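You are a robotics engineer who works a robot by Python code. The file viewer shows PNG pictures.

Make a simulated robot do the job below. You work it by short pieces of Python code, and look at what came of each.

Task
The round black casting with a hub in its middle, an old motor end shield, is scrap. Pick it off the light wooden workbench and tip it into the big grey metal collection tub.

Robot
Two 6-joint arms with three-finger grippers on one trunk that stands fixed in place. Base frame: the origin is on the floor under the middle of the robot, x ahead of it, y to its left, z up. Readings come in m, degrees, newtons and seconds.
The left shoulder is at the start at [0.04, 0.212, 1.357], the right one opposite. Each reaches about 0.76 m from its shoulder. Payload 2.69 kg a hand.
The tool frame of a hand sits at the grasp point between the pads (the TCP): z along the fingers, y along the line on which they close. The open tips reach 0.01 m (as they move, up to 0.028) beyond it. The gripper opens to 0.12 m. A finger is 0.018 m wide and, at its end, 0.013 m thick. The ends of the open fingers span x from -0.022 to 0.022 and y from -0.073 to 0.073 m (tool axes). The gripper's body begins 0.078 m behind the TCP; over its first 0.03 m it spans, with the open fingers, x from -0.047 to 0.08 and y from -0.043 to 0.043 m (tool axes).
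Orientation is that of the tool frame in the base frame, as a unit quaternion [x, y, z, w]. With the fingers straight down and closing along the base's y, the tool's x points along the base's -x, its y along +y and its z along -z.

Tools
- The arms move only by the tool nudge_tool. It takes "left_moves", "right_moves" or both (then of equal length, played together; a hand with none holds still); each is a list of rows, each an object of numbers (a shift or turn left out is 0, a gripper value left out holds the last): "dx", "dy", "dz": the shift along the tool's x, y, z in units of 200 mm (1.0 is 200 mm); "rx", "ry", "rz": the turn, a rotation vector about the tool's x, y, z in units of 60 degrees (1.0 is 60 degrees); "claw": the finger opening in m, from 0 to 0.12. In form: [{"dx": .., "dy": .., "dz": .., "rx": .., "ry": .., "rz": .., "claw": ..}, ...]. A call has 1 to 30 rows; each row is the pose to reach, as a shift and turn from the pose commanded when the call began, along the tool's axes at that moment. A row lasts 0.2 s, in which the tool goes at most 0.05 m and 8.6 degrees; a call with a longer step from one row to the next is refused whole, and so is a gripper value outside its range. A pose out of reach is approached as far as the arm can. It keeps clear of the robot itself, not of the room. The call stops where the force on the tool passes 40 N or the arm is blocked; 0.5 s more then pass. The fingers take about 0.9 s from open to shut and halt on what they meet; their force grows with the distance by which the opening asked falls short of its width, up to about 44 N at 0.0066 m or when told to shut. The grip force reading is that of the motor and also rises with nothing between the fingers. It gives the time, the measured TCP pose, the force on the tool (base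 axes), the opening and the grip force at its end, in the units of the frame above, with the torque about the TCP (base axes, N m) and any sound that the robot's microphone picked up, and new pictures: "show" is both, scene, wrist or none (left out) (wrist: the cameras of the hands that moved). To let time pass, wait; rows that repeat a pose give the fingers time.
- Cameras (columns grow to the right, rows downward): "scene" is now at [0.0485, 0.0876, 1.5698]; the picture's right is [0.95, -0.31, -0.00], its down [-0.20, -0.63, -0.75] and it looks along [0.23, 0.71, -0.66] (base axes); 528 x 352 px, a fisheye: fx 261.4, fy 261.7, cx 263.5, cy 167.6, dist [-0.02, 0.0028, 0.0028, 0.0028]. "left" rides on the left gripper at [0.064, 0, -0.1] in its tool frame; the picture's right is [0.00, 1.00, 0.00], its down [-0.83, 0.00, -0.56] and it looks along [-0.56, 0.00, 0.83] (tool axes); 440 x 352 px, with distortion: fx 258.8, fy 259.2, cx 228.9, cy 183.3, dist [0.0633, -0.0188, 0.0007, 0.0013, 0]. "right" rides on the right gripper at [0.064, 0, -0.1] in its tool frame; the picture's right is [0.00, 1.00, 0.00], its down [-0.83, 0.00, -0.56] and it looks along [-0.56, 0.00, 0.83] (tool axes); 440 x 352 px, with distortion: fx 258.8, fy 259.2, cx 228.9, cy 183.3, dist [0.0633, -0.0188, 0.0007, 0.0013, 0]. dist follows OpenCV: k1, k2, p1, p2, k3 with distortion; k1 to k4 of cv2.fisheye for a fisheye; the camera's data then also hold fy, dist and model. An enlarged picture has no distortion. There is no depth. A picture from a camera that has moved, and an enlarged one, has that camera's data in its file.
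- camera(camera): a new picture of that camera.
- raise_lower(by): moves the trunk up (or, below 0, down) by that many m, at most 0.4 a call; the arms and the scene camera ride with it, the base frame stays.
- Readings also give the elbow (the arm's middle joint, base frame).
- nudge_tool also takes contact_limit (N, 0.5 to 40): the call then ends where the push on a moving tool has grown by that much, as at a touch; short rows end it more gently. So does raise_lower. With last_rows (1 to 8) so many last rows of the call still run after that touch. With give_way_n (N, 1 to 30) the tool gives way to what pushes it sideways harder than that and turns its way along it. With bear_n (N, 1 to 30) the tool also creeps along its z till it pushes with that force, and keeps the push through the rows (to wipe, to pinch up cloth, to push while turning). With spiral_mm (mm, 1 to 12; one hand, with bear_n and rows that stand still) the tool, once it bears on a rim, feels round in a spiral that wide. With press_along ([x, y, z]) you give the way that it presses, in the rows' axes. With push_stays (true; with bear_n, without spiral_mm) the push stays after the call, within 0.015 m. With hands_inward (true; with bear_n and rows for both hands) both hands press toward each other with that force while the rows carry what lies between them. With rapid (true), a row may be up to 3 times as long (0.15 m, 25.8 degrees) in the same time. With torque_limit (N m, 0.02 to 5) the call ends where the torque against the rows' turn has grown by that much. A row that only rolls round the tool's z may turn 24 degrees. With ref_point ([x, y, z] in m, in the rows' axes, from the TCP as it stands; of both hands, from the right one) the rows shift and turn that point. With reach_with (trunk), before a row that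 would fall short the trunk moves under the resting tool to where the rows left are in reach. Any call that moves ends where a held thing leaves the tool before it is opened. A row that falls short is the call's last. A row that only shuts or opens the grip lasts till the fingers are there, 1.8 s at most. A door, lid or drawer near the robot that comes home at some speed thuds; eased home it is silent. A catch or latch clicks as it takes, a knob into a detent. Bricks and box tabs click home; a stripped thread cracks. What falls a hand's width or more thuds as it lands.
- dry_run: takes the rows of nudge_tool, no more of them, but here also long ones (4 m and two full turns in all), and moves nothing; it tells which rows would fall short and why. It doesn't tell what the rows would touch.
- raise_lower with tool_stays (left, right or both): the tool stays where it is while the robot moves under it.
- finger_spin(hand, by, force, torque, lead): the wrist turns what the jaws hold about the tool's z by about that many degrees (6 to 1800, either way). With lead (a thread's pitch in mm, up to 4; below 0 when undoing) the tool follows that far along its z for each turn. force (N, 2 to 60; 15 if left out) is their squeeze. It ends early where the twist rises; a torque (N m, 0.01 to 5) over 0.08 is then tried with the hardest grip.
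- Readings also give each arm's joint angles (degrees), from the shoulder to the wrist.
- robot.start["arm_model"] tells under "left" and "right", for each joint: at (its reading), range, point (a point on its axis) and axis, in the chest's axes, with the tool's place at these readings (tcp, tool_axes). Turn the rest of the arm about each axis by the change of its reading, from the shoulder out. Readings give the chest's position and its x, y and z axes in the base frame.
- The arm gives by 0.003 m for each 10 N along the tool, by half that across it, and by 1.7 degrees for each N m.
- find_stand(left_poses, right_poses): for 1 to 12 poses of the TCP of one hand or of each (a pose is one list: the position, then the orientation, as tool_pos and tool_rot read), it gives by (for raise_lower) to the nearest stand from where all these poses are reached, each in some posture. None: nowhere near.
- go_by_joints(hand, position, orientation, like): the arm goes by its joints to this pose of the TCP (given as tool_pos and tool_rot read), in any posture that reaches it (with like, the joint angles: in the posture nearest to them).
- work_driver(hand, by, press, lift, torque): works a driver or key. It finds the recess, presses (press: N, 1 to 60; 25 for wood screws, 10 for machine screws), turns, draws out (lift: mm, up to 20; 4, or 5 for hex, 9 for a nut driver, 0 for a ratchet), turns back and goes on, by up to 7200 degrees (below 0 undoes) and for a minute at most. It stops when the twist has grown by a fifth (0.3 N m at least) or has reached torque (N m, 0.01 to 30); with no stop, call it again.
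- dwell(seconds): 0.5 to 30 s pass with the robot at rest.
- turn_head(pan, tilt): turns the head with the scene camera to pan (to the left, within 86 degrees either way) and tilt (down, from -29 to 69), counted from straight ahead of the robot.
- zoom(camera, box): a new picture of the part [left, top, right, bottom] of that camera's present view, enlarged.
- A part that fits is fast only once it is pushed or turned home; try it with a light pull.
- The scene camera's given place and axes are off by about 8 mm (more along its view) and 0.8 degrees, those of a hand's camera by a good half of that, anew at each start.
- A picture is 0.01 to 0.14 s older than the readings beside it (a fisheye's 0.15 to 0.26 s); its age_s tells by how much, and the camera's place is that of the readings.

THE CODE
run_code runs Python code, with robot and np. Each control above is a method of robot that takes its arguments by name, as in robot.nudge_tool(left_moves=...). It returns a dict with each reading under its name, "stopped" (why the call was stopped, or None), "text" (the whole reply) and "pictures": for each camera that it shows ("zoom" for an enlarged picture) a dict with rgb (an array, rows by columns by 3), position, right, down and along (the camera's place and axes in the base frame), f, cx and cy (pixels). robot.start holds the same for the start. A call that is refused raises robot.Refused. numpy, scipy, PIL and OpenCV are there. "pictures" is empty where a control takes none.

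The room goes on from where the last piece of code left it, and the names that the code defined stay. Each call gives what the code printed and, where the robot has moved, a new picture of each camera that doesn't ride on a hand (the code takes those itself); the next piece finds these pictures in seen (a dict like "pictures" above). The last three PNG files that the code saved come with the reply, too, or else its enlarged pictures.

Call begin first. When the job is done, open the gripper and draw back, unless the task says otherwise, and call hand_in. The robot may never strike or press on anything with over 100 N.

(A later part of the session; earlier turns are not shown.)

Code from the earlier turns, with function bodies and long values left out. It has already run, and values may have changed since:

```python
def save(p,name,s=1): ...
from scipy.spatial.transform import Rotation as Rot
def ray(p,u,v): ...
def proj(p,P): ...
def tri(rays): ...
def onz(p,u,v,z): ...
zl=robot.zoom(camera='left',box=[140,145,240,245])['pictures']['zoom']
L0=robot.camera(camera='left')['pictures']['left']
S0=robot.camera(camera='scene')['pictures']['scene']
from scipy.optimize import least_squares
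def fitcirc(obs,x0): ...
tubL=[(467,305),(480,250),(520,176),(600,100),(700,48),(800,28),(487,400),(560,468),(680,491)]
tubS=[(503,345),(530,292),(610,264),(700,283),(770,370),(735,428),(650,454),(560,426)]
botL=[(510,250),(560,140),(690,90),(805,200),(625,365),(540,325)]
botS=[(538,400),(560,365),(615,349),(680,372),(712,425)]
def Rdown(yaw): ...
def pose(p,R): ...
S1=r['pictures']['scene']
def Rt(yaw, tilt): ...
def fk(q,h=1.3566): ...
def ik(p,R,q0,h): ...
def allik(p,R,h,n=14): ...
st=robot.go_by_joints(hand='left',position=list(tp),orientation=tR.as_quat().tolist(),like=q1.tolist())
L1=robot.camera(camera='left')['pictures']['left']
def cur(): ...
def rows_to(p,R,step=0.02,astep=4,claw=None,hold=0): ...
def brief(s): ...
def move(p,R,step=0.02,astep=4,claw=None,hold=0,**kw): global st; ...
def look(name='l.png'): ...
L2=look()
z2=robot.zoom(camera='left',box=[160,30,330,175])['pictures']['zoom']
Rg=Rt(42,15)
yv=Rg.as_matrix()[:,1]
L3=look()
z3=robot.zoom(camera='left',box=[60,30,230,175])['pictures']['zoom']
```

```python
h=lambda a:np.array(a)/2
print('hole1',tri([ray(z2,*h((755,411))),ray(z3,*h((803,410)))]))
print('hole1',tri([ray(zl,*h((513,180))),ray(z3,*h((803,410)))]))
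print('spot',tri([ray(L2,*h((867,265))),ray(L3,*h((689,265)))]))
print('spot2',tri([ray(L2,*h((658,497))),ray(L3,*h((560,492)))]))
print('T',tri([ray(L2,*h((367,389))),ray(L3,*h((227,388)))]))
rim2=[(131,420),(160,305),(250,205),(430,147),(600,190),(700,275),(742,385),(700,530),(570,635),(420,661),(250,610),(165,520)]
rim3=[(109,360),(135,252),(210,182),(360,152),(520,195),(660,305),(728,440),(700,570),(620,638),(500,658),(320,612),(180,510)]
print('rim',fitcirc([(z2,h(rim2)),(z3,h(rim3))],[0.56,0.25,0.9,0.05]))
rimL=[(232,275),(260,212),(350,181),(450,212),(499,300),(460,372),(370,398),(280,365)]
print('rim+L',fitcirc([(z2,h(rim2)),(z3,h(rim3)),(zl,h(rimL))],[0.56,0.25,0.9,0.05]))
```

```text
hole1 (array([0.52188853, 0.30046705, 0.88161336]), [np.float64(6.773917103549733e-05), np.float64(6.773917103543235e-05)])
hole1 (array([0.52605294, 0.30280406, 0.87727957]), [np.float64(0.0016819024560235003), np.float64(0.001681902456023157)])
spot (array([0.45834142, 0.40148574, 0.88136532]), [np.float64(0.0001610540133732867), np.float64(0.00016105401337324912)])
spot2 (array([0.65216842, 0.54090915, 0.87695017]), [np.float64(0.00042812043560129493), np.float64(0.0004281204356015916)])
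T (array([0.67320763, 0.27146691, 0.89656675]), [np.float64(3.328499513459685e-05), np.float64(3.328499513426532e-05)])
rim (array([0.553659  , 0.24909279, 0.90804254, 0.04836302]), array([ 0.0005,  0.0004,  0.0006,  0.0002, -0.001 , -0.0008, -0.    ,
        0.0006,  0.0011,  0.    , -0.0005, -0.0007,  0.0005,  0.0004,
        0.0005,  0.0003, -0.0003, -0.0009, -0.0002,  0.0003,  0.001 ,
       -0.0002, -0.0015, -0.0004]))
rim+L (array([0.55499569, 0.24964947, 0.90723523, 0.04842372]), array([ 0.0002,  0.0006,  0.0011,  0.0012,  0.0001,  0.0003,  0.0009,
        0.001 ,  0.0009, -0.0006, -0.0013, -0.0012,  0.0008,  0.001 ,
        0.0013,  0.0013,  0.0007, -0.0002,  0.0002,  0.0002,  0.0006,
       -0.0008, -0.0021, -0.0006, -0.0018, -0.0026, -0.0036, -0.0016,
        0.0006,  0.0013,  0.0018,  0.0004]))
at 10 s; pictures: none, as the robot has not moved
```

```python
q=np.array(st['left_joint angles'])
for tilt in (8,10,12):
  for dh,z in [(0,1.03),(0,1.0),(-0.08,0.95),(-0.08,0.895),(-0.1,0.93),(-0.1,0.895)]:
    s,e=ik(np.array([0.553,0.248,z]),Rt(44,tilt),q,1.3586+dh); print(tilt,dh,z,s.round(0),round(e,4),fk(s,1.3586+dh)[2][3].round(3))
```

```text
8 0 1.03 [  54.    2.    0.   52.   -4. -100.   42.] 0.0 [0.294 0.222 1.209]
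8 0 1.0 [ 53.   2.   0.  47.  -4. -94.  42.] 0.0 [0.291 0.221 1.204]
8 -0.08 0.95 [  54.    2.    0.   52.   -4. -100.   42.] 0.0 [0.294 0.222 1.129]
8 -0.08 0.895 [ 53.   2.   0.  41.  -4. -88.  43.] 0.0 [0.291 0.221 1.124]
8 -0.1 0.93 [  54.    2.    0.   52.   -4. -100.   42.] 0.0 [0.294 0.222 1.109]
8 -0.1 0.895 [ 53.   2.   0.  46.  -4. -93.  42.] 0.0 [0.291 0.221 1.104]
10 0 1.03 [  52.    1.    0.   55.   -6. -100.   42.] 0.0 [0.289 0.218 1.201]
10 0 1.0 [ 51.   1.   0.  51.  -6. -94.  42.] 0.0 [0.286 0.218 1.196]
10 -0.08 0.95 [  52.    1.    0.   55.   -6. -100.   42.] 0.0 [0.289 0.218 1.121]
10 -0.08 0.895 [ 51.   1.   0.  45.  -6. -89.  43.] 0.0 [0.285 0.218 1.115]
10 -0.1 0.93 [  52.    1.    0.   55.   -6. -100.   42.] 0.0 [0.289 0.218 1.101]
10 -0.1 0.895 [ 51.   1.   0.  50.  -6. -93.  42.] 0.0 [0.286 0.218 1.095]
12 0 1.03 [  51.    0.    0.   58.   -8. -100.   42.] 0.0 [0.285 0.215 1.195]
12 0 1.0 [ 49.   0.   0.  54.  -8. -94.  42.] 0.0 [0.281 0.215 1.189]
12 -0.08 0.95 [  51.    0.    0.   58.   -8. -100.   42.] 0.0 [0.285 0.215 1.115]
12 -0.08 0.895 [ 49.   0.   0.  49.  -8. -89.  43.] 0.0 [0.28  0.215 1.107]
12 -0.1 0.93 [  51.    0.    0.   58.   -8. -100.   42.] 0.0 [0.285 0.215 1.095]
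12 -0.1 0.895 [ 49.   0.   0.  53.  -8. -93.  43.] 0.0 [0.281 0.215 1.088]
at 10 s; pictures: none, as the robot has not moved
```

```python
Rg=Rt(44,8)
move((0.553,0.248,1.03),Rg)
st=robot.raise_lower(by=-0.08);brief(st)
L4=look()
```

```text
stopped None | pos [0.5535, 0.2483, 1.0302] F [0.8, -0.5, 0.3] T [-0.02, -0.02, 0.0] gap 0.1203 grip 0.0 q [54.7, 1.8, 0.0, 50.4, -4.5, -99.7, 41.4] elbow [0.2937, 0.2213, 1.2124] chest [-0.0004, -0.0002, 1.3586]
["left joints allow a turn about the tool's z of: [210.0, -130.0]"]
stopped None | pos [0.5531, 0.2486, 0.9484] F [-0.9, 0.0, -0.4] T [0.0, -0.02, -0.04] gap 0.1203 grip 0.1 q [54.9, 1.8, 0.0, 50.9, -4.5, -100.2, 41.3] elbow [0.2966, 0.2187, 1.1311] chest [0.0009, 0.0006, 1.2746]
at 14 s; pictures: scene, l.png
```

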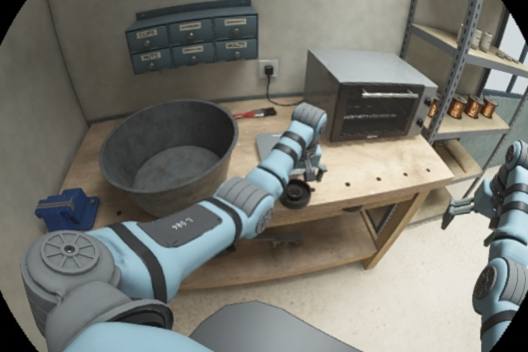

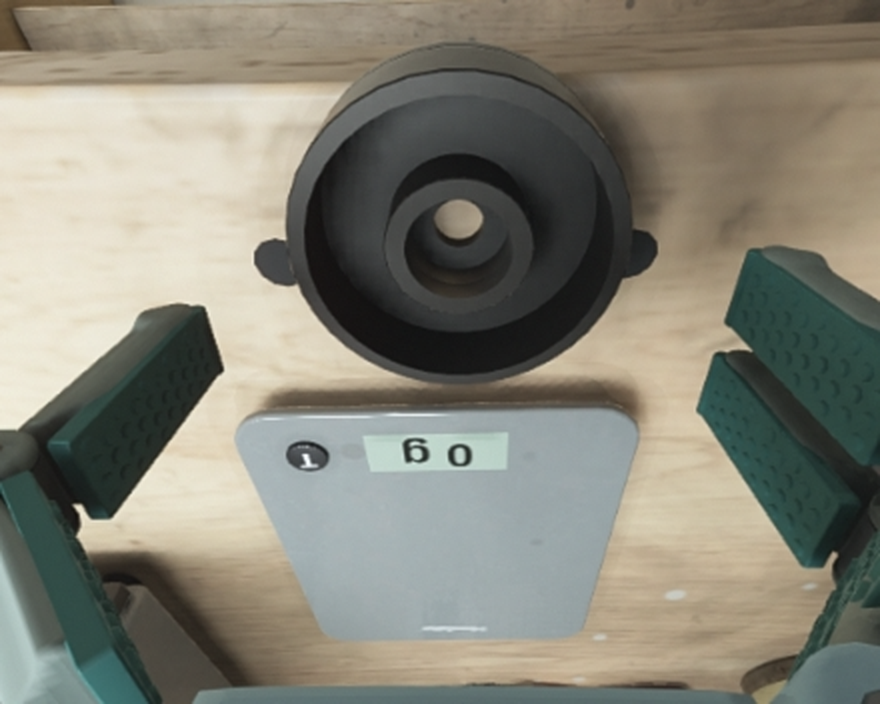

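```python
rim4=[(286,225),(310,150),(380,90),(460,69),(550,93),(612,155),(634,228),(605,305),(540,362),(460,383),(380,365),(312,305)]
print(fitcirc([(z2,h(rim2)),(z3,h(rim3)),(L4,h(rim4))],[0.56,0.25,0.9,0.05])[0])
print(fitcirc([(L4,h(rim4)),(z2,h(rim2))],[0.56,0.25,0.9,0.05])[0])
p0,Rc=cur()
for t in [(0.009,-0.06,0.01),(-0.009,-0.06,0.01),(0.022,0.06,0.01),(0.004,0.06,0.01),(-0.004,0.06,0.01),(-0.022,0.06,0.01)]:
    print(t,(proj(L4,p0+Rc.apply(t))*2).round(0))
```

```text
[0.55324069 0.24856087 0.90836878 0.04816604]
[0.55110351 0.24615295 0.91306137 0.0466178 ]
(0.009, -0.06, 0.01) [[208. 298.]]
(-0.009, -0.06, 0.01) [[227. 362.]]
(0.022, 0.06, 0.01) [[735. 243.]]
(0.004, 0.06, 0.01) [[712. 316.]]
(-0.004, 0.06, 0.01) [[703. 344.]]
(-0.022, 0.06, 0.01) [[686. 402.]]
at 14 s; pictures: none, as the robot has not moved
```

```python
move((0.553,0.248,0.902),Rg,step=0.005,hold=2,contact_limit=4)
L5=look()
```

```text
stopped None | pos [0.554, 0.248, 0.9031] F [-0.1, -0.4, -0.5] T [0.02, 0.04, -0.02] gap 0.1203 grip 0.1 q [53.0, 1.7, 0.0, 43.6, -4.4, -90.6, 42.8] elbow [0.2941, 0.2201, 1.123] chest [0.0009, 0.0006, 1.2748]
["left joints allow a turn about the tool's z of: [210.0, -130.0]"]
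at 16 s; pictures: scene, l.png
```

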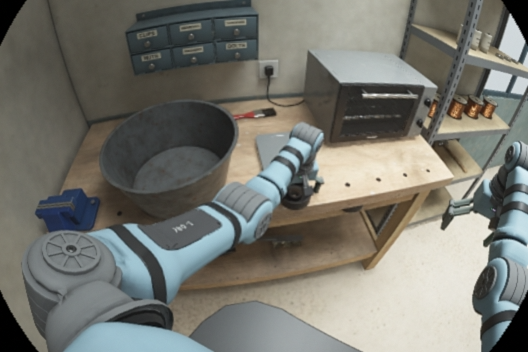

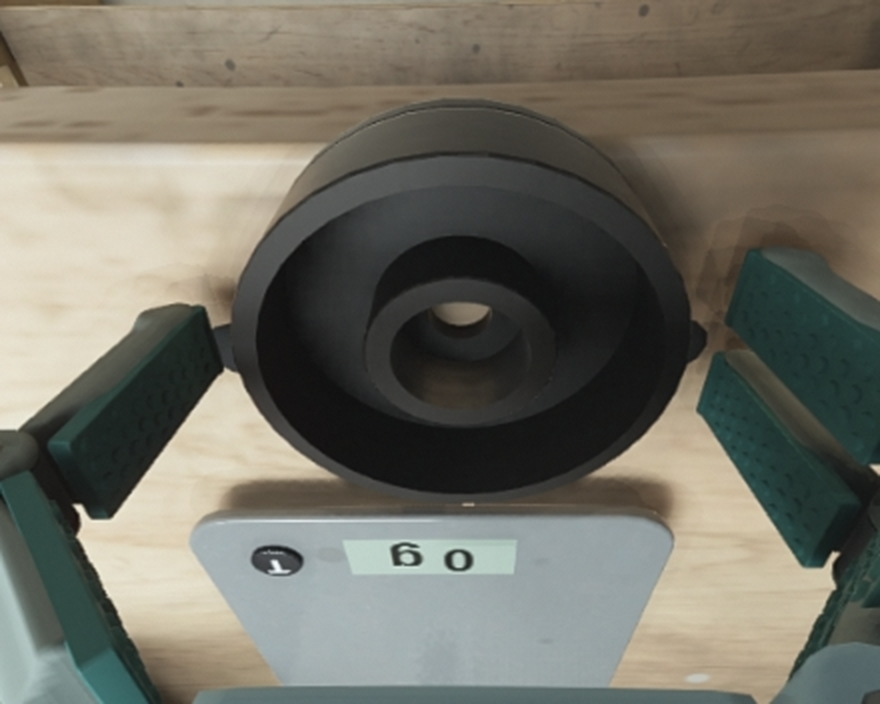

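```python
rim5=[(233,330),(265,237),(350,178),(460,154),(570,176),(655,235),(692,330),(660,412),(570,478),(465,502),(355,480),(270,420)]
c,e=fitcirc([(L4,h(rim4)),(L5,h(rim5))],[0.56,0.25,0.9,0.05]);print(c,e)
c,e=fitcirc([(z2,h(rim2)),(z3,h(rim3)),(L4,h(rim4)),(L5,h(rim5))],[0.56,0.25,0.9,0.05]);print(c)
p0,Rc=cur()
print(Rc.inv().apply(c[:3]-p0),Rc.inv().apply(c[:3]-[0,0,0.012]-p0))
print('T',tri([ray(L4,*h((307,456))),ray(L5,*h((277,560))),ray(L3,*h((227,388)))]))
```

```text
[0.55238574 0.24768002 0.90890125 0.04776437] [ 0.0007  0.0001 -0.0004  0.0001 -0.0002 -0.0004  0.0005 -0.0007 -0.0006
  0.0005  0.0003 -0.0001  0.      0.0002 -0.0003 -0.     -0.0001  0.0002
  0.0008  0.0003 -0.0004  0.0006 -0.0005 -0.0005]
[0.55329614 0.24865006 0.90795656 0.04830511]
[-0.00062886  0.00095277 -0.00481674] [0.00104712 0.00096275 0.00706565]
T (array([0.6736392 , 0.27141478, 0.89607972]), [np.float64(0.0004008516573810978), np.float64(0.00016663030260751475), np.float64(0.00024972955040769167)])
at 16 s; pictures: none, as the robot has not moved
```

```python
st=robot.nudge_tool(left_moves=[{'dz':0.005,'claw':c} for c in (0.112,0.104,0.098,0.092,0.085,0.08,0.08,0.08)]);brief(st)
L6=look()
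```

```text
stopped None | pos [0.5535, 0.2475, 0.9029] F [0.4, -1.4, 4.8] T [0.3, 0.35, 0.08] gap 0.0959 grip 43.0 q [52.9, 1.6, 0.0, 43.6, -4.4, -90.6, 42.8] elbow [0.2937, 0.2187, 1.1211] chest [0.0006, 0.0002, 1.2748]
["left joints allow a turn about the tool's z of: [210.0, -130.0]"]
at 19 s; pictures: scene, l.png
```

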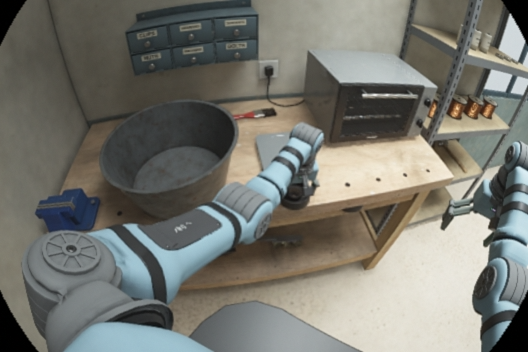

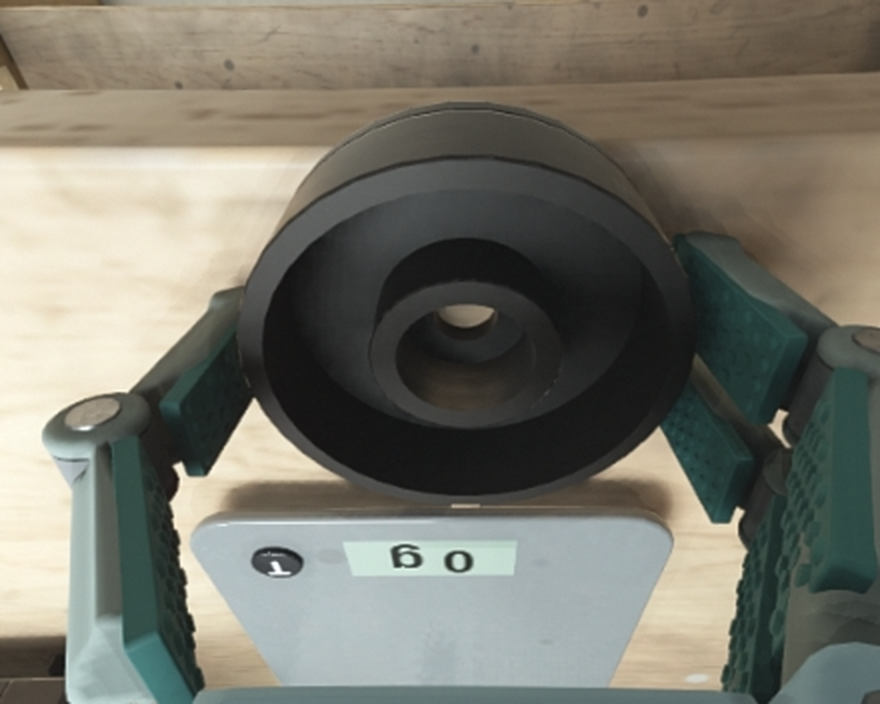

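```python
move((0.552,0.247,0.95),Rg,step=0.006,hold=3)
L7=look()
```

```text
stopped None | pos [0.5518, 0.2473, 0.9489] F [-0.2, 0.7, -6.8] T [-0.03, 0.0, 0.0] gap 0.0959 grip 42.8 q [53.4, 1.6, 0.0, 53.9, -4.6, -101.3, 41.9] elbow [0.2923, 0.2187, 1.1239] chest [0.0011, 0.0005, 1.2742]
["left joints allow a turn about the tool's z of: [210.0, -130.0]"]
at 22 s; pictures: scene, l.png
```

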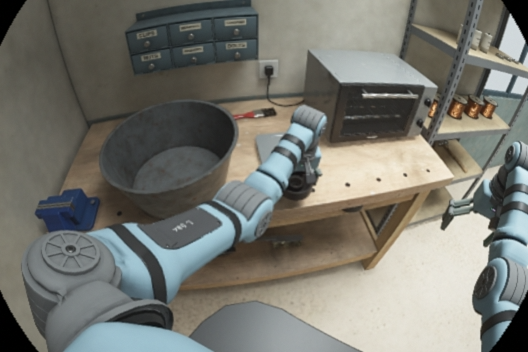

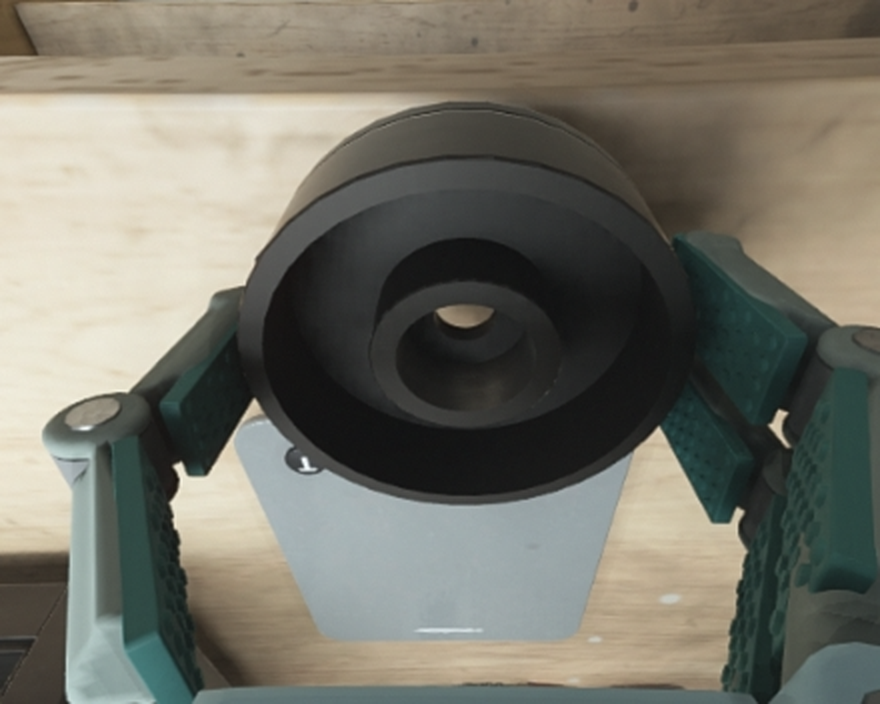

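```python
st=robot.raise_lower(by=0.085);brief(st)
def fitz(p,pts_,z):
    P=np.array([onz(p,u,v,z)[:2] for u,v in pts_])
    s=least_squares(lambda x:np.hypot(*(P-x[:2]).T)-x[2],[0.4,0.58,0.2]);return s.x.round(3),np.abs(s.fun).max().round(4)
print('bottom L',fitz(L0,h(botL),0.882),'S',fitz(S0,h(botS),0.882))
for z in (1.02,1.04,1.06,1.08): print(z,'L',fitz(L0,h(tubL),z),'S',fitz(S0,h(tubS),z))
tubS1=[(220,350),(250,290),(320,248),(385,239),(450,259),(480,310),(455,370),(390,415),(310,430),(245,407)]
botS1=[(281,405),(305,355),(380,325),(430,337),(450,357)]
print('bottom S1',fitz(S1,h(botS1),0.882))
for z in (1.02,1.04,1.06,1.08): print(z,'S1',fitz(S1,h(tubS1),z))
```

```text
stopped None | pos [0.5514, 0.2468, 1.0335] F [-1.3, 0.5, -5.7] T [-0.02, 0.01, 0.0] gap 0.0959 grip 43.6 q [53.5, 1.6, 0.0, 53.5, -4.5, -101.0, 41.9] elbow [0.2929, 0.2211, 1.2103] chest [0.002, 0.0003, 1.3595]
bottom L (array([0.403, 0.595, 0.158]), np.float64(0.0046)) S (array([0.389, 0.587, 0.155]), np.float64(0.0037))
1.02 L (array([0.422, 0.61 , 0.225]), np.float64(0.0018)) S (array([0.407, 0.611, 0.218]), np.float64(0.0035))
1.04 L (array([0.411, 0.599, 0.215]), np.float64(0.0018)) S (array([0.394, 0.592, 0.21 ]), np.float64(0.0034))
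1.06 L (array([0.4  , 0.588, 0.204]), np.float64(0.0017)) S (array([0.381, 0.573, 0.202]), np.float64(0.0033))
1.08 L (array([0.389, 0.578, 0.194]), np.float64(0.0016)) S (array([0.368, 0.554, 0.194]), np.float64(0.0031))
bottom S1 (array([0.385, 0.596, 0.161]), np.float64(0.0014))
1.02 S1 (array([0.405, 0.628, 0.22 ]), np.float64(0.003))
1.04 S1 (array([0.393, 0.606, 0.212]), np.float64(0.0029))
1.06 S1 (array([0.382, 0.585, 0.204]), np.float64(0.0028))
1.08 S1 (array([0.37 , 0.564, 0.196]), np.float64(0.0026))
at 24 s; pictures: scene
```

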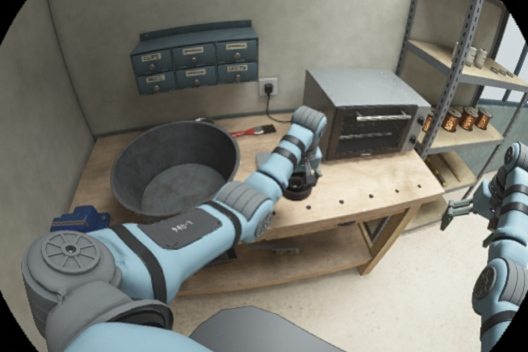

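```python
from scipy.spatial.transform import Slerp
ang=np.linspace(0,2*np.pi,180)
RIM=np.c_[0.40+0.21*np.cos(ang),0.592+0.21*np.sin(ang),np.full(180,1.05)]
def segd(a,b):
    t=np.clip((RIM-a)@(b-a)/((b-a)@(b-a)),0,1);return np.linalg.norm(RIM-a-t[:,None]*(b-a),axis=1).min()
def sim(wps,hh):
    q=np.array(st['left_joint angles']);p0,Rc=cur()
    for p,R,dh in wps:
        sl=Slerp([0,1],Rot.concatenate([Rc,R]))
        for t in (0.25,0.5,0.75,1):
            pp=p0+(np.array(p)-p0)*t
            q,e=ik(pp,sl(t),q,hh+dh);tc,RR,P=fk(q,hh+dh)
            cam=tc+RR@[0.08,0,-0.1]
            print(pp.round(3),q.round(0),round(e,3),'clear upper/fore/hand/cam',[round(x,3) for x in (segd(P[1],P[3]),segd(P[3],P[5]),segd(P[5],tc),segd(cam,cam+1e-3))])
        p0,Rc=np.array(p),R
sim([((0.56,0.26,1.14),Rt(44,25),0),((0.50,0.44,1.14),Rt(44,22),0),((0.40,0.585,1.14),Rt(44,15),0),((0.39,0.575,0.98),Rt(44,8),0),((0.39,0.575,0.905),Rt(44,8),-0.06)],1.3595)
```

```text
[0.554 0.25  1.06 ] [  53.    1.    0.   61.   -8. -105.   41.] 0.0 clear upper/fore/hand/cam [np.float64(0.238), np.float64(0.238), np.float64(0.165), np.float64(0.228)]
[0.556 0.253 1.087] [  52.   -0.    0.   68.  -12. -108.   39.] 0.0 clear upper/fore/hand/cam [np.float64(0.241), np.float64(0.241), np.float64(0.167), np.float64(0.236)]
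[0.558 0.257 1.113] [  53.   -2.    0.   73.  -16. -109.   37.] 0.0 clear upper/fore/hand/cam [np.float64(0.246), np.float64(0.246), np.float64(0.173), np.float64(0.246)]
[0.56 0.26 1.14] [  53.   -3.    0.   77.  -21. -111.   35.] 0.0 clear upper/fore/hand/cam [np.float64(0.252), np.float64(0.252), np.float64(0.182), np.float64(0.255)]
[0.545 0.305 1.14 ] [  51.    5.    0.   81.  -14. -114.   33.] 0.0 clear upper/fore/hand/cam [np.float64(0.221), np.float64(0.221), np.float64(0.143), np.float64(0.219)]
[0.53 0.35 1.14] [  50.   13.    0.   84.   -6. -115.   32.] 0.003 clear upper/fore/hand/cam [np.float64(0.194), np.float64(0.194), np.float64(0.111), np.float64(0.188)]
[0.515 0.395 1.14 ] [  48.   21.    0.   85.    3. -115.   32.] 0.002 clear upper/fore/hand/cam [np.float64(0.176), np.float64(0.176), np.float64(0.092), np.float64(0.165)]
[0.5  0.44 1.14] [  47.   29.    0.   84.   11. -113.   32.] 0.0 clear upper/fore/hand/cam [np.float64(0.171), np.float64(0.171), np.float64(0.094), np.float64(0.154)]
[0.475 0.476 1.14 ] [  44.   37.    0.   84.   21. -113.   32.] 0.0 clear upper/fore/hand/cam [np.float64(0.173), np.float64(0.173), np.float64(0.115), np.float64(0.157)]
[0.45  0.512 1.14 ] [  42.   45.    0.   82.   29. -111.   32.] 0.0 clear upper/fore/hand/cam [np.float64(0.183), np.float64(0.183), np.float64(0.147), np.float64(0.168)]
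[0.425 0.549 1.14 ] [  39.   53.    0.   79.   37. -108.   29.] 0.0 clear upper/fore/hand/cam [np.float64(0.199), np.float64(0.199), np.float64(0.184), np.float64(0.183)]
[0.4   0.585 1.14 ] [  37.   59.    0.   74.   43. -104.   25.] 0.0 clear upper/fore/hand/cam [np.float64(0.218), np.float64(0.218), np.float64(0.222), np.float64(0.195)]
[0.398 0.582 1.1  ] [  33.   58.    0.   71.   44. -100.   25.] 0.0 clear upper/fore/hand/cam [np.float64(0.207), np.float64(0.206), np.float64(0.206), np.float64(0.164)]
[0.395 0.58  1.06 ] [ 30.  55.   0.  68.  43. -95.  24.] 0.0 clear upper/fore/hand/cam [np.float64(0.195), np.float64(0.19), np.float64(0.195), np.float64(0.136)]
[0.392 0.577 1.02 ] [ 29.  52.   0.  62.  41. -91.  22.] 0.0 clear upper/fore/hand/cam [np.float64(0.183), np.float64(0.172), np.float64(0.186), np.float64(0.113)]
[0.39  0.575 0.98 ] [ 30.  48.   0.  54.  38. -86.  18.] 0.0 clear upper/fore/hand/cam [np.float64(0.173), np.float64(0.152), np.float64(0.179), np.float64(0.099)]
[0.39  0.575 0.961] [ 30.  52.   0.  61.  41. -93.  21.] 0.0 clear upper/fore/hand/cam [np.float64(0.131), np.float64(0.114), np.float64(0.176), np.float64(0.098)]
[0.39  0.575 0.942] [ 30.  50.   0.  58.  40. -90.  20.] 0.0 clear upper/fore/hand/cam [np.float64(0.127), np.float64(0.104), np.float64(0.174), np.float64(0.1)]
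[0.39  0.575 0.924] [ 30.  49.   0.  55.  39. -87.  18.] 0.0 clear upper/fore/hand/cam [np.float64(0.123), np.float64(0.094), np.float64(0.171), np.float64(0.105)]
[0.39  0.575 0.905] [ 30.  47.   0.  51.  37. -83.  17.] 0.0 clear upper/fore/hand/cam [np.float64(0.119), np.float64(0.085), np.float64(0.169), np.float64(0.113)]
at 24 s; pictures: none, as the robot has not moved
```

```python
sim([((0.565,0.26,1.14),Rt(44,25),0),((0.515,0.44,1.14),Rt(44,24),0),((0.40,0.585,1.14),Rt(44,14),0),((0.388,0.572,0.98),Rt(44,9),0),((0.388,0.572,0.90),Rt(44,9),0)],1.3595)
move((0.565,0.26,1.14),Rt(44,25),step=0.01,astep=2,hold=2)
L8=look()
```

```text
[0.555 0.25  1.06 ] [  53.    1.    0.   61.   -8. -105.   41.] 0.0 clear upper/fore/hand/cam [np.float64(0.239), np.float64(0.239), np.float64(0.166), np.float64(0.228)]
[0.558 0.253 1.087] [  53.   -0.    0.   66.  -12. -107.   40.] 0.0 clear upper/fore/hand/cam [np.float64(0.243), np.float64(0.243), np.float64(0.168), np.float64(0.237)]
[0.562 0.257 1.113] [  53.   -1.    0.   71.  -16. -109.   38.] 0.0 clear upper/fore/hand/cam [np.float64(0.248), np.float64(0.248), np.float64(0.174), np.float64(0.246)]
[0.565 0.26  1.14 ] [  54.   -3.    0.   75.  -20. -110.   36.] 0.0 clear upper/fore/hand/cam [np.float64(0.254), np.float64(0.254), np.float64(0.184), np.float64(0.256)]
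[0.552 0.305 1.14 ] [  52.    4.    0.   79.  -14. -112.   33.] 0.0 clear upper/fore/hand/cam [np.float64(0.224), np.float64(0.224), np.float64(0.146), np.float64(0.22)]
[0.54 0.35 1.14] [  51.   12.    0.   82.   -7. -113.   32.] 0.0 clear upper/fore/hand/cam [np.float64(0.198), np.float64(0.198), np.float64(0.114), np.float64(0.188)]
[0.528 0.395 1.14 ] [  49.   20.    0.   82.    1. -112.   31.] 0.0 clear upper/fore/hand/cam [np.float64(0.181), np.float64(0.181), np.float64(0.093), np.float64(0.164)]
[0.515 0.44  1.14 ] [  48.   27.    0.   81.    8. -110.   31.] 0.0 clear upper/fore/hand/cam [np.float64(0.174), np.float64(0.174), np.float64(0.092), np.float64(0.151)]
[0.486 0.476 1.14 ] [  46.   36.    0.   82.   18. -111.   31.] 0.0 clear upper/fore/hand/cam [np.float64(0.174), np.float64(0.174), np.float64(0.111), np.float64(0.155)]
[0.458 0.512 1.14 ] [  43.   44.    0.   81.   27. -110.   30.] 0.0 clear upper/fore/hand/cam [np.float64(0.183), np.float64(0.183), np.float64(0.144), np.float64(0.167)]
[0.429 0.549 1.14 ] [  41.   52.    0.   77.   36. -108.   28.] 0.0 clear upper/fore/hand/cam [np.float64(0.198), np.float64(0.198), np.float64(0.182), np.float64(0.184)]
[0.4   0.585 1.14 ] [  39.   58.    0.   72.   42. -105.   24.] 0.0 clear upper/fore/hand/cam [np.float64(0.217), np.float64(0.217), np.float64(0.222), np.float64(0.197)]
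[0.397 0.582 1.1  ] [  33.   57.    0.   71.   44. -100.   25.] 0.0 clear upper/fore/hand/cam [np.float64(0.206), np.float64(0.206), np.float64(0.205), np.float64(0.164)]
[0.394 0.578 1.06 ] [ 29.  55.   0.  68.  43. -95.  25.] 0.0 clear upper/fore/hand/cam [np.float64(0.195), np.float64(0.191), np.float64(0.194), np.float64(0.134)]
[0.391 0.575 1.02 ] [ 27.  53.   0.  64.  42. -91.  23.] 0.0 clear upper/fore/hand/cam [np.float64(0.184), np.float64(0.171), np.float64(0.183), np.float64(0.11)]
[0.388 0.572 0.98 ] [ 27.  49.   0.  58.  40. -86.  20.] 0.0 clear upper/fore/hand/cam [np.float64(0.173), np.float64(0.15), np.float64(0.174), np.float64(0.094)]
[0.388 0.572 0.96 ] [ 27.  47.   0.  54.  38. -82.  19.] 0.0 clear upper/fore/hand/cam [np.float64(0.168), np.float64(0.139), np.float64(0.171), np.float64(0.093)]
[0.388 0.572 0.94 ] [ 28.  45.   0.  49.  37. -79.  17.] 0.0 clear upper/fore/hand/cam [np.float64(0.164), np.float64(0.128), np.float64(0.168), np.float64(0.096)]
[0.388 0.572 0.92 ] [ 30.  44.   0.  43.  35. -74.  14.] 0.0 clear upper/fore/hand/cam [np.float64(0.161), np.float64(0.118), np.float64(0.164), np.float64(0.102)]
[0.388 0.572 0.9  ] [ 33.  42.   0.  35.  33. -69.  11.] 0.0 clear upper/fore/hand/cam [np.float64(0.159), np.float64(0.111), np.float64(0.161), np.float64(0.112)]
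stopped None | pos [0.5652, 0.2602, 1.139] F [0.5, -0.4, -6.3] T [-0.01, 0.02, 0.01] gap 0.0959 grip 43.5 q [54.1, -2.4, 0.0, 75.0, -20.0, -109.8, 35.4] elbow [0.2944, 0.2002, 1.2119] chest [0.0021, 0.0002, 1.3593]
["left joints allow a turn about the tool's z of: [200.0, -130.0]"]
at 26 s; pictures: scene, l.png
```

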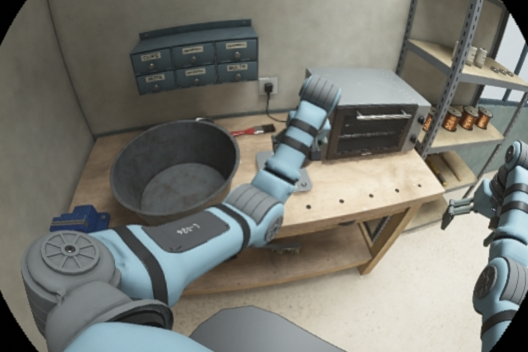

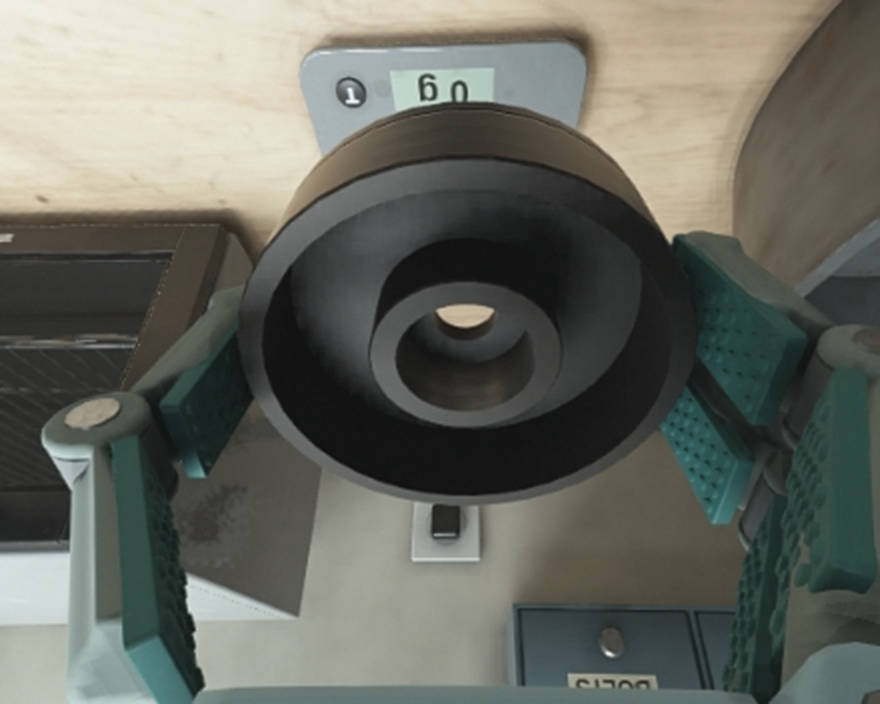

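```python
move((0.515,0.44,1.145),Rt(44,25),step=0.012,astep=2,contact_limit=8)
if not st['stopped']:
    move((0.40,0.585,1.14),Rt(44,14),step=0.012,astep=2,hold=2,contact_limit=8)
L9=look()
r=robot.turn_head(pan=52,tilt=45);save(r['pictures']['scene'],'s.png',2)
```

```text
stopped None | pos [0.515, 0.4396, 1.1463] F [-0.2, -0.8, -6.1] T [0.01, 0.01, -0.02] gap 0.0959 grip 43.4 q [48.1, 27.5, 0.0, 82.9, 7.6, -110.9, 30.9] elbow [0.2541, 0.347, 1.2086] chest [0.002, 0.0006, 1.3593]
["left joints allow a turn about the tool's z of: [200.0, -140.0]"]
stopped None | pos [0.4013, 0.5863, 1.1398] F [-0.5, 0.6, -6.5] T [-0.04, 0.0, 0.01] gap 0.0959 grip 43.2 q [39.3, 58.3, 0.0, 71.7, 41.8, -105.6, 23.7] elbow [0.1592, 0.4601, 1.2582] chest [0.0008, 0.002, 1.3594]
["left joints allow a turn about the tool's z of: [190.0, -140.0]"]
at 44 s; pictures: scene, l.png, s.png
```

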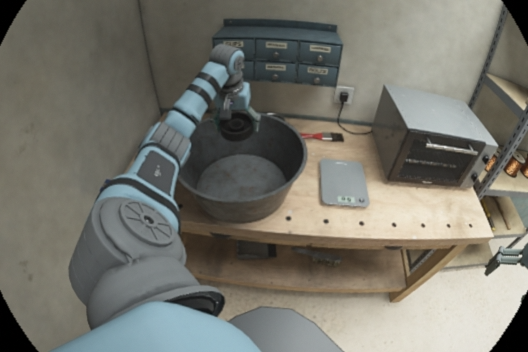

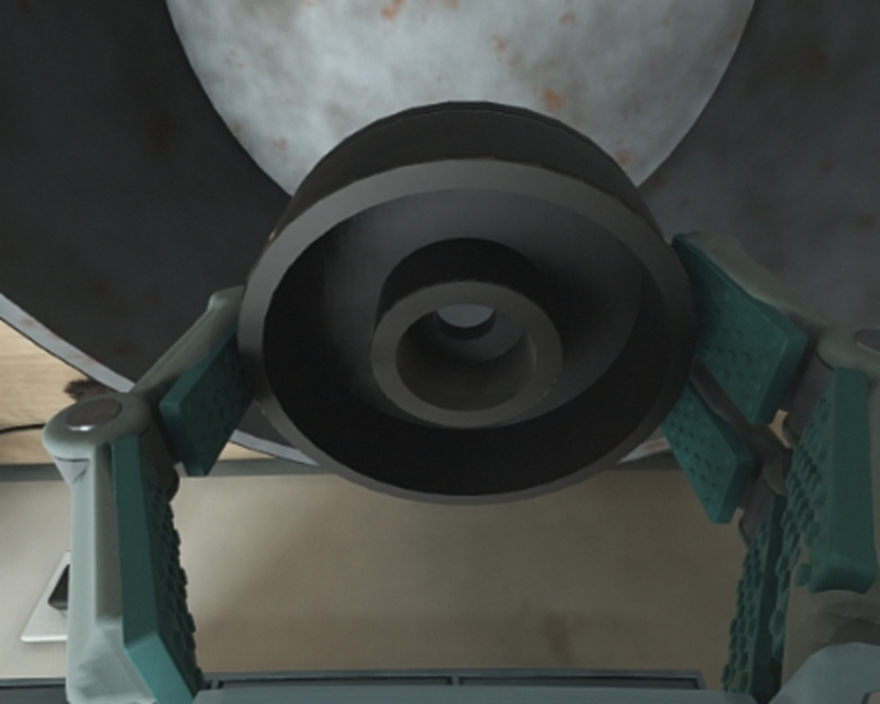

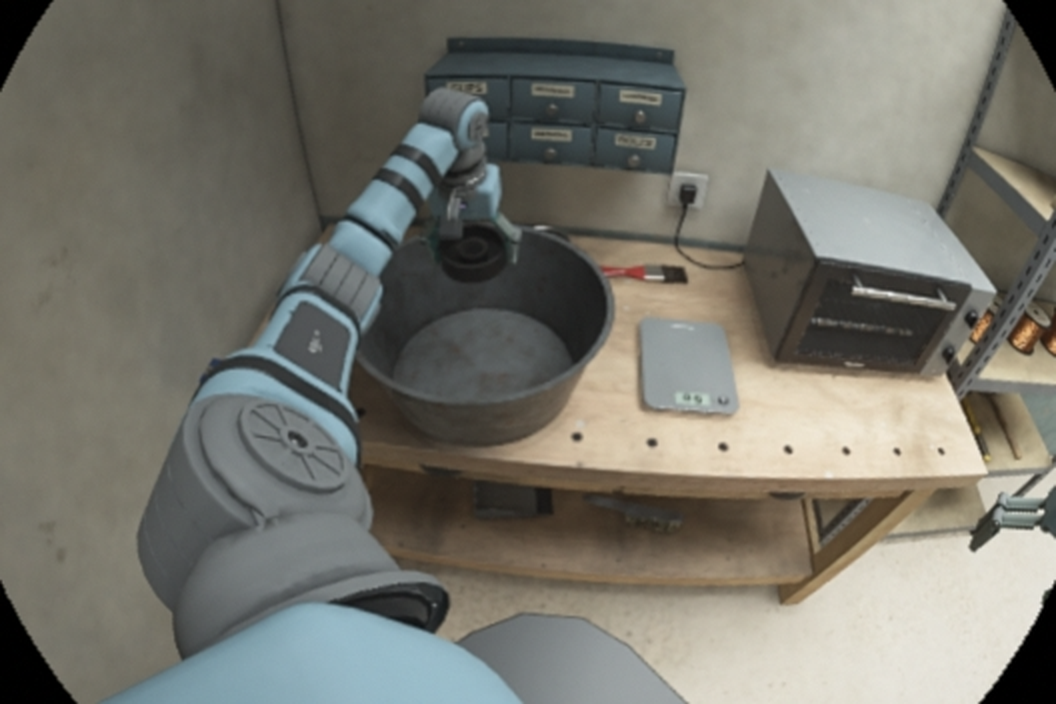

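```python
move((0.388,0.572,0.97),Rt(44,8),step=0.008,astep=2,hold=2,contact_limit=5)
L10=look()
```

```text
stopped None | pos [0.3864, 0.571, 0.9696] F [-0.3, -0.1, -6.3] T [0.03, -0.03, 0.01] gap 0.0959 grip 43.6 q [27.3, 48.3, 0.0, 55.8, 39.2, -84.9, 19.4] elbow [0.1545, 0.4323, 1.2004] chest [0.0005, 0.0019, 1.3594]
["left joints allow a turn about the tool's z of: [190.0, -150.0]"]
at 51 s; pictures: scene, l.png
```

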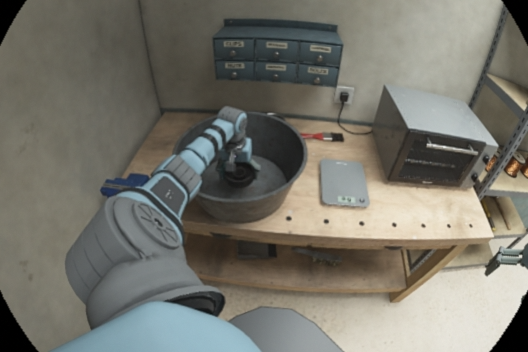

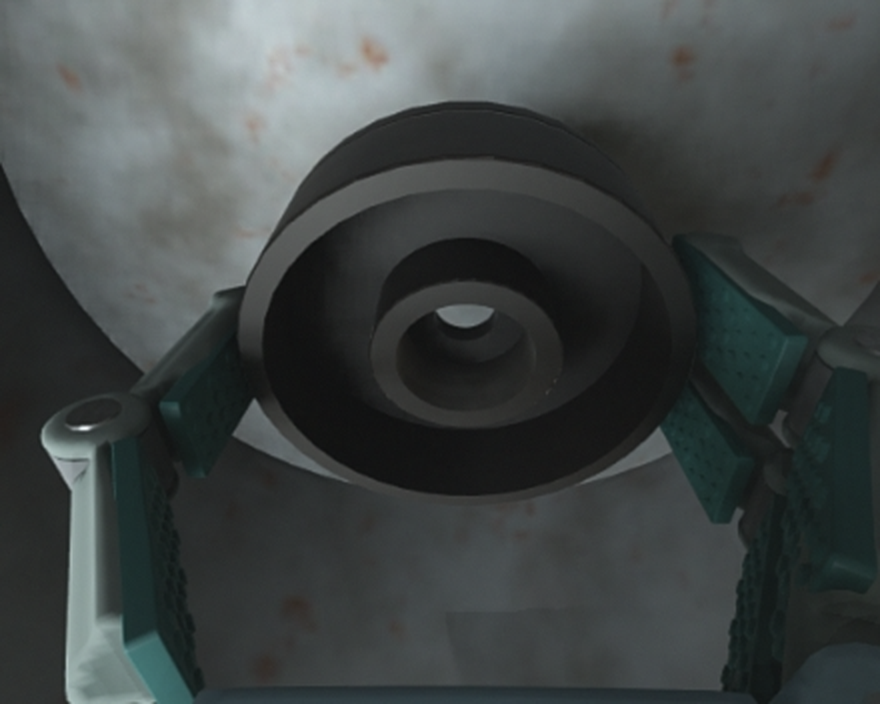

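```python
print(robot.dry_run(left_moves=rows_to((0.386,0.570,0.897),Rt(44,8),0.003))['text'])
move((0.386,0.570,0.897),Rt(44,8),step=0.003,hold=2,contact_limit=4)
st=robot.dwell(seconds=0.6);brief(st)
L11=look()
```

```text
every row is in reach
stopped stopped in row 24 (left hand): the force on the tool changed by as much as was asked; the commanded pose now lies on the row's line, as far along as the tool got | pos [0.3863, 0.5693, 0.9075] F [-0.4, 0.1, -5.9] T [0.0, 0.02, 0.02] gap 0.0959 grip 42.7 q [31.7, 42.4, 0.0, 37.9, 34.2, -72.3, 11.5] elbow [0.1734, 0.4066, 1.1896] chest [0.0008, 0.0024, 1.3593]
["left joints allow a turn about the tool's z of: [180.0, -160.0]", "stopped in row 24 (left hand): the force on the tool changed by as much as was asked; the commanded pose now lies on the row's line, as far along as the tool got"]
stopped None | pos [0.3865, 0.569, 0.9075] F [0.6, 1.0, -6.2] T [-0.01, 0.02, 0.02] gap 0.0959 grip 43.1 q [31.8, 42.4, 0.0, 37.7, 34.1, -72.2, 11.4] elbow [0.1789, 0.4065, 1.1904] chest [0.0006, 0.002, 1.3594]
at 57 s; pictures: scene, l.png
```

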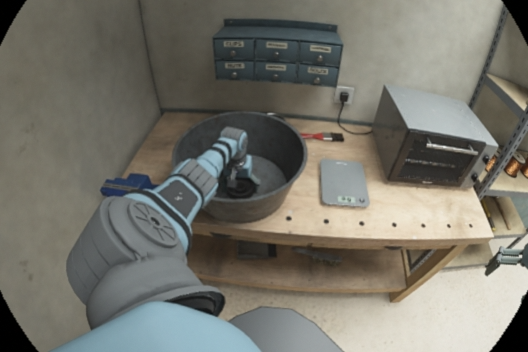

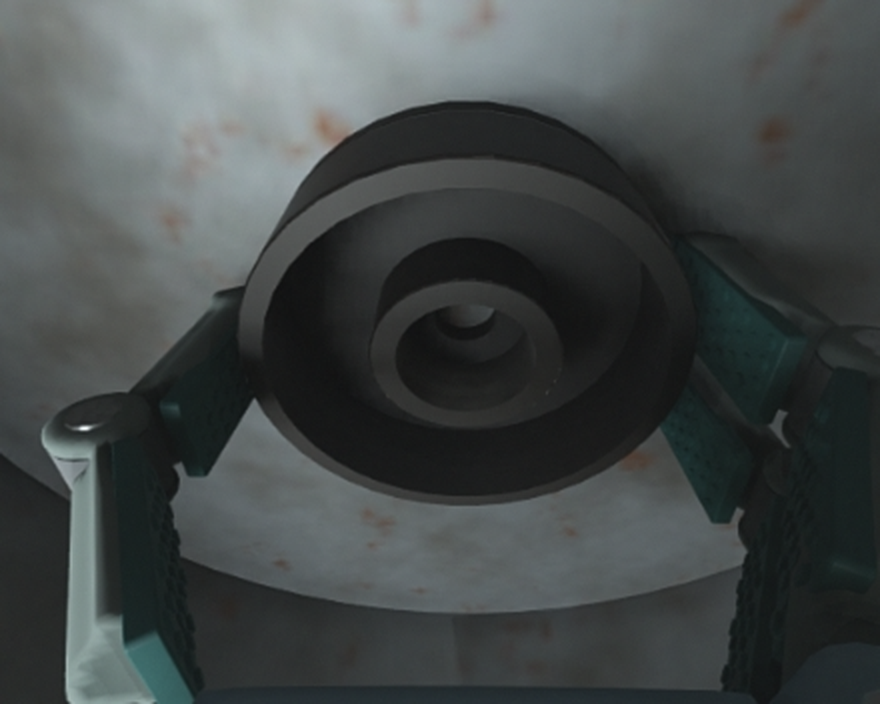

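```python
p0,Rc=cur()
move(p0-[0,0,0.002],Rc,step=0.0005,hold=4)
```

```text
stopped None | pos [0.3844, 0.5684, 0.9076] F [0.4, 0.8, 2.5] T [-0.14, -0.12, -0.09] gap 0.0959 grip 42.5 q [31.7, 42.3, 0.0, 37.7, 34.1, -72.0, 11.4] elbow [0.176, 0.4083, 1.1891] chest [0.0003, -0.0, 1.3595]
["left joints allow a turn about the tool's z of: [180.0, -160.0]"]
at 59 s; pictures: scene
```

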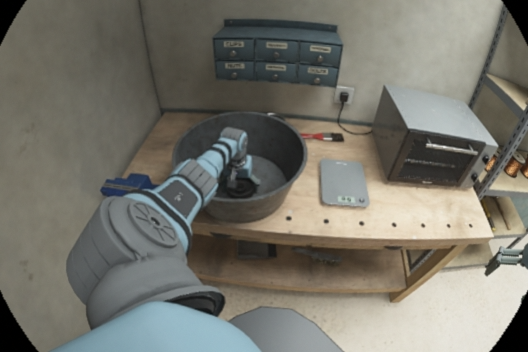

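```python
st=robot.nudge_tool(left_moves=[{'claw':c} for c in (0.095,0.102,0.11,0.12,0.12,0.12)]);brief(st)
move((0.386,0.570,0.98),Rt(44,8),step=0.008,contact_limit=6)
L12=look('l1.png')
if not st['stopped']:
    move((0.39,0.575,1.15),Rt(44,13),step=0.015)
L13=look('l2.png')
```

```text
stopped None | pos [0.3861, 0.5685, 0.9073] F [-1.0, -0.1, -0.4] T [0.0, 0.0, 0.01] gap 0.1199 grip 0.0 q [32.3, 42.2, 0.0, 36.7, 33.8, -71.8, 11.0] elbow [0.1778, 0.4104, 1.194] chest [0.0004, 0.0001, 1.3595]
["left joints allow a turn about the tool's z of: [180.0, -160.0]"]
stopped None | pos [0.3869, 0.5714, 0.977] F [-0.7, 0.5, 0.6] T [-0.02, -0.04, -0.01] gap 0.1199 grip 0.0 q [27.8, 48.8, 0.0, 56.2, 39.2, -86.1, 19.0] elbow [0.1533, 0.4342, 1.2013] chest [0.0003, 0.0001, 1.3595]
["left joints allow a turn about the tool's z of: [190.0, -150.0]"]
stopped None | pos [0.3901, 0.5736, 1.1491] F [-1.1, 0.7, -0.2] T [0.02, -0.03, -0.07] gap 0.1199 grip 0.0 q [37.1, 60.5, 0.0, 76.2, 46.1, -108.1, 27.4] elbow [0.1493, 0.4677, 1.2616] chest [0.0005, -0.0001, 1.3595]
["left joints allow a turn about the tool's z of: [200.0, -140.0]"]
at 68 s; pictures: scene, l1.png, l2.png
```

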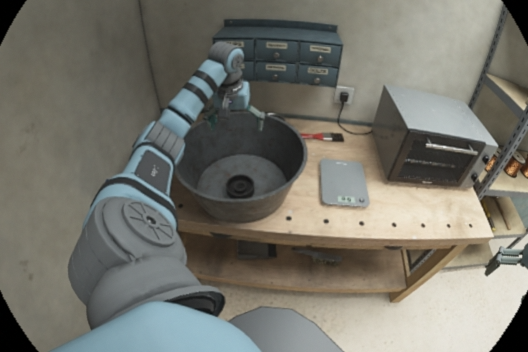

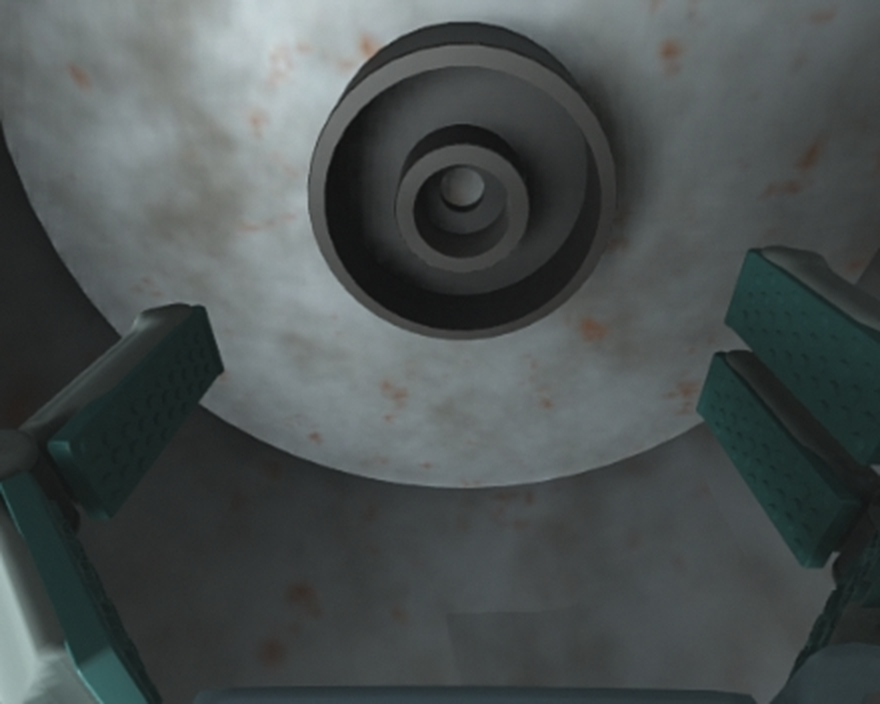

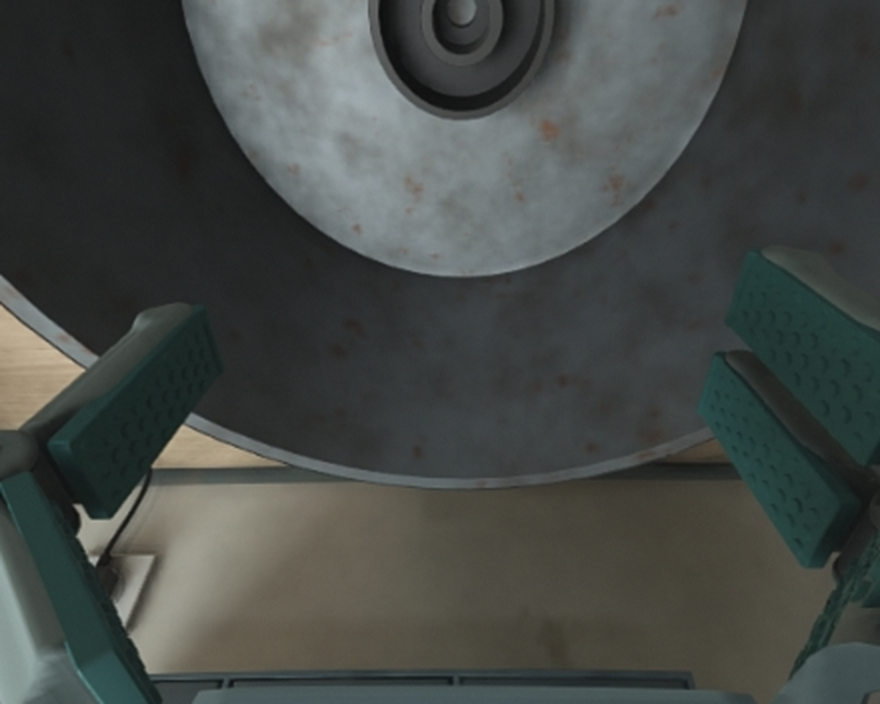

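```python
tgt=((0.36,0.54,1.25),Rt(44,32))
d=robot.dry_run(left_moves=rows_to(*tgt))['text'];print(d)
if 'every row' in d: move(*tgt)
st=robot.dwell(seconds=1.5);brief(st)
r=robot.zoom(camera='scene',box=[150,80,400,250]);save(r['pictures']['zoom'],'z.png',2)
```

```text
left hand would fall short: row 5, 6 (row 5: the arm can't take that pose from this posture; short by 0.018 m and 3.0 degrees; the last pose is in reach with the trunk moved by -0.05 m; with reach_with the robot looks for a place from which the rows are in reach)
stopped None | pos [0.3901, 0.5737, 1.1489] F [0.0, -0.4, 0.3] T [0.0, -0.02, 0.01] gap 0.1199 grip 0.0 q [37.0, 60.5, 0.0, 76.3, 46.0, -108.0, 27.5] elbow [0.1493, 0.4677, 1.2616] chest [0.0004, 0.0001, 1.3595]
at 70 s; pictures: scene, z.png
```

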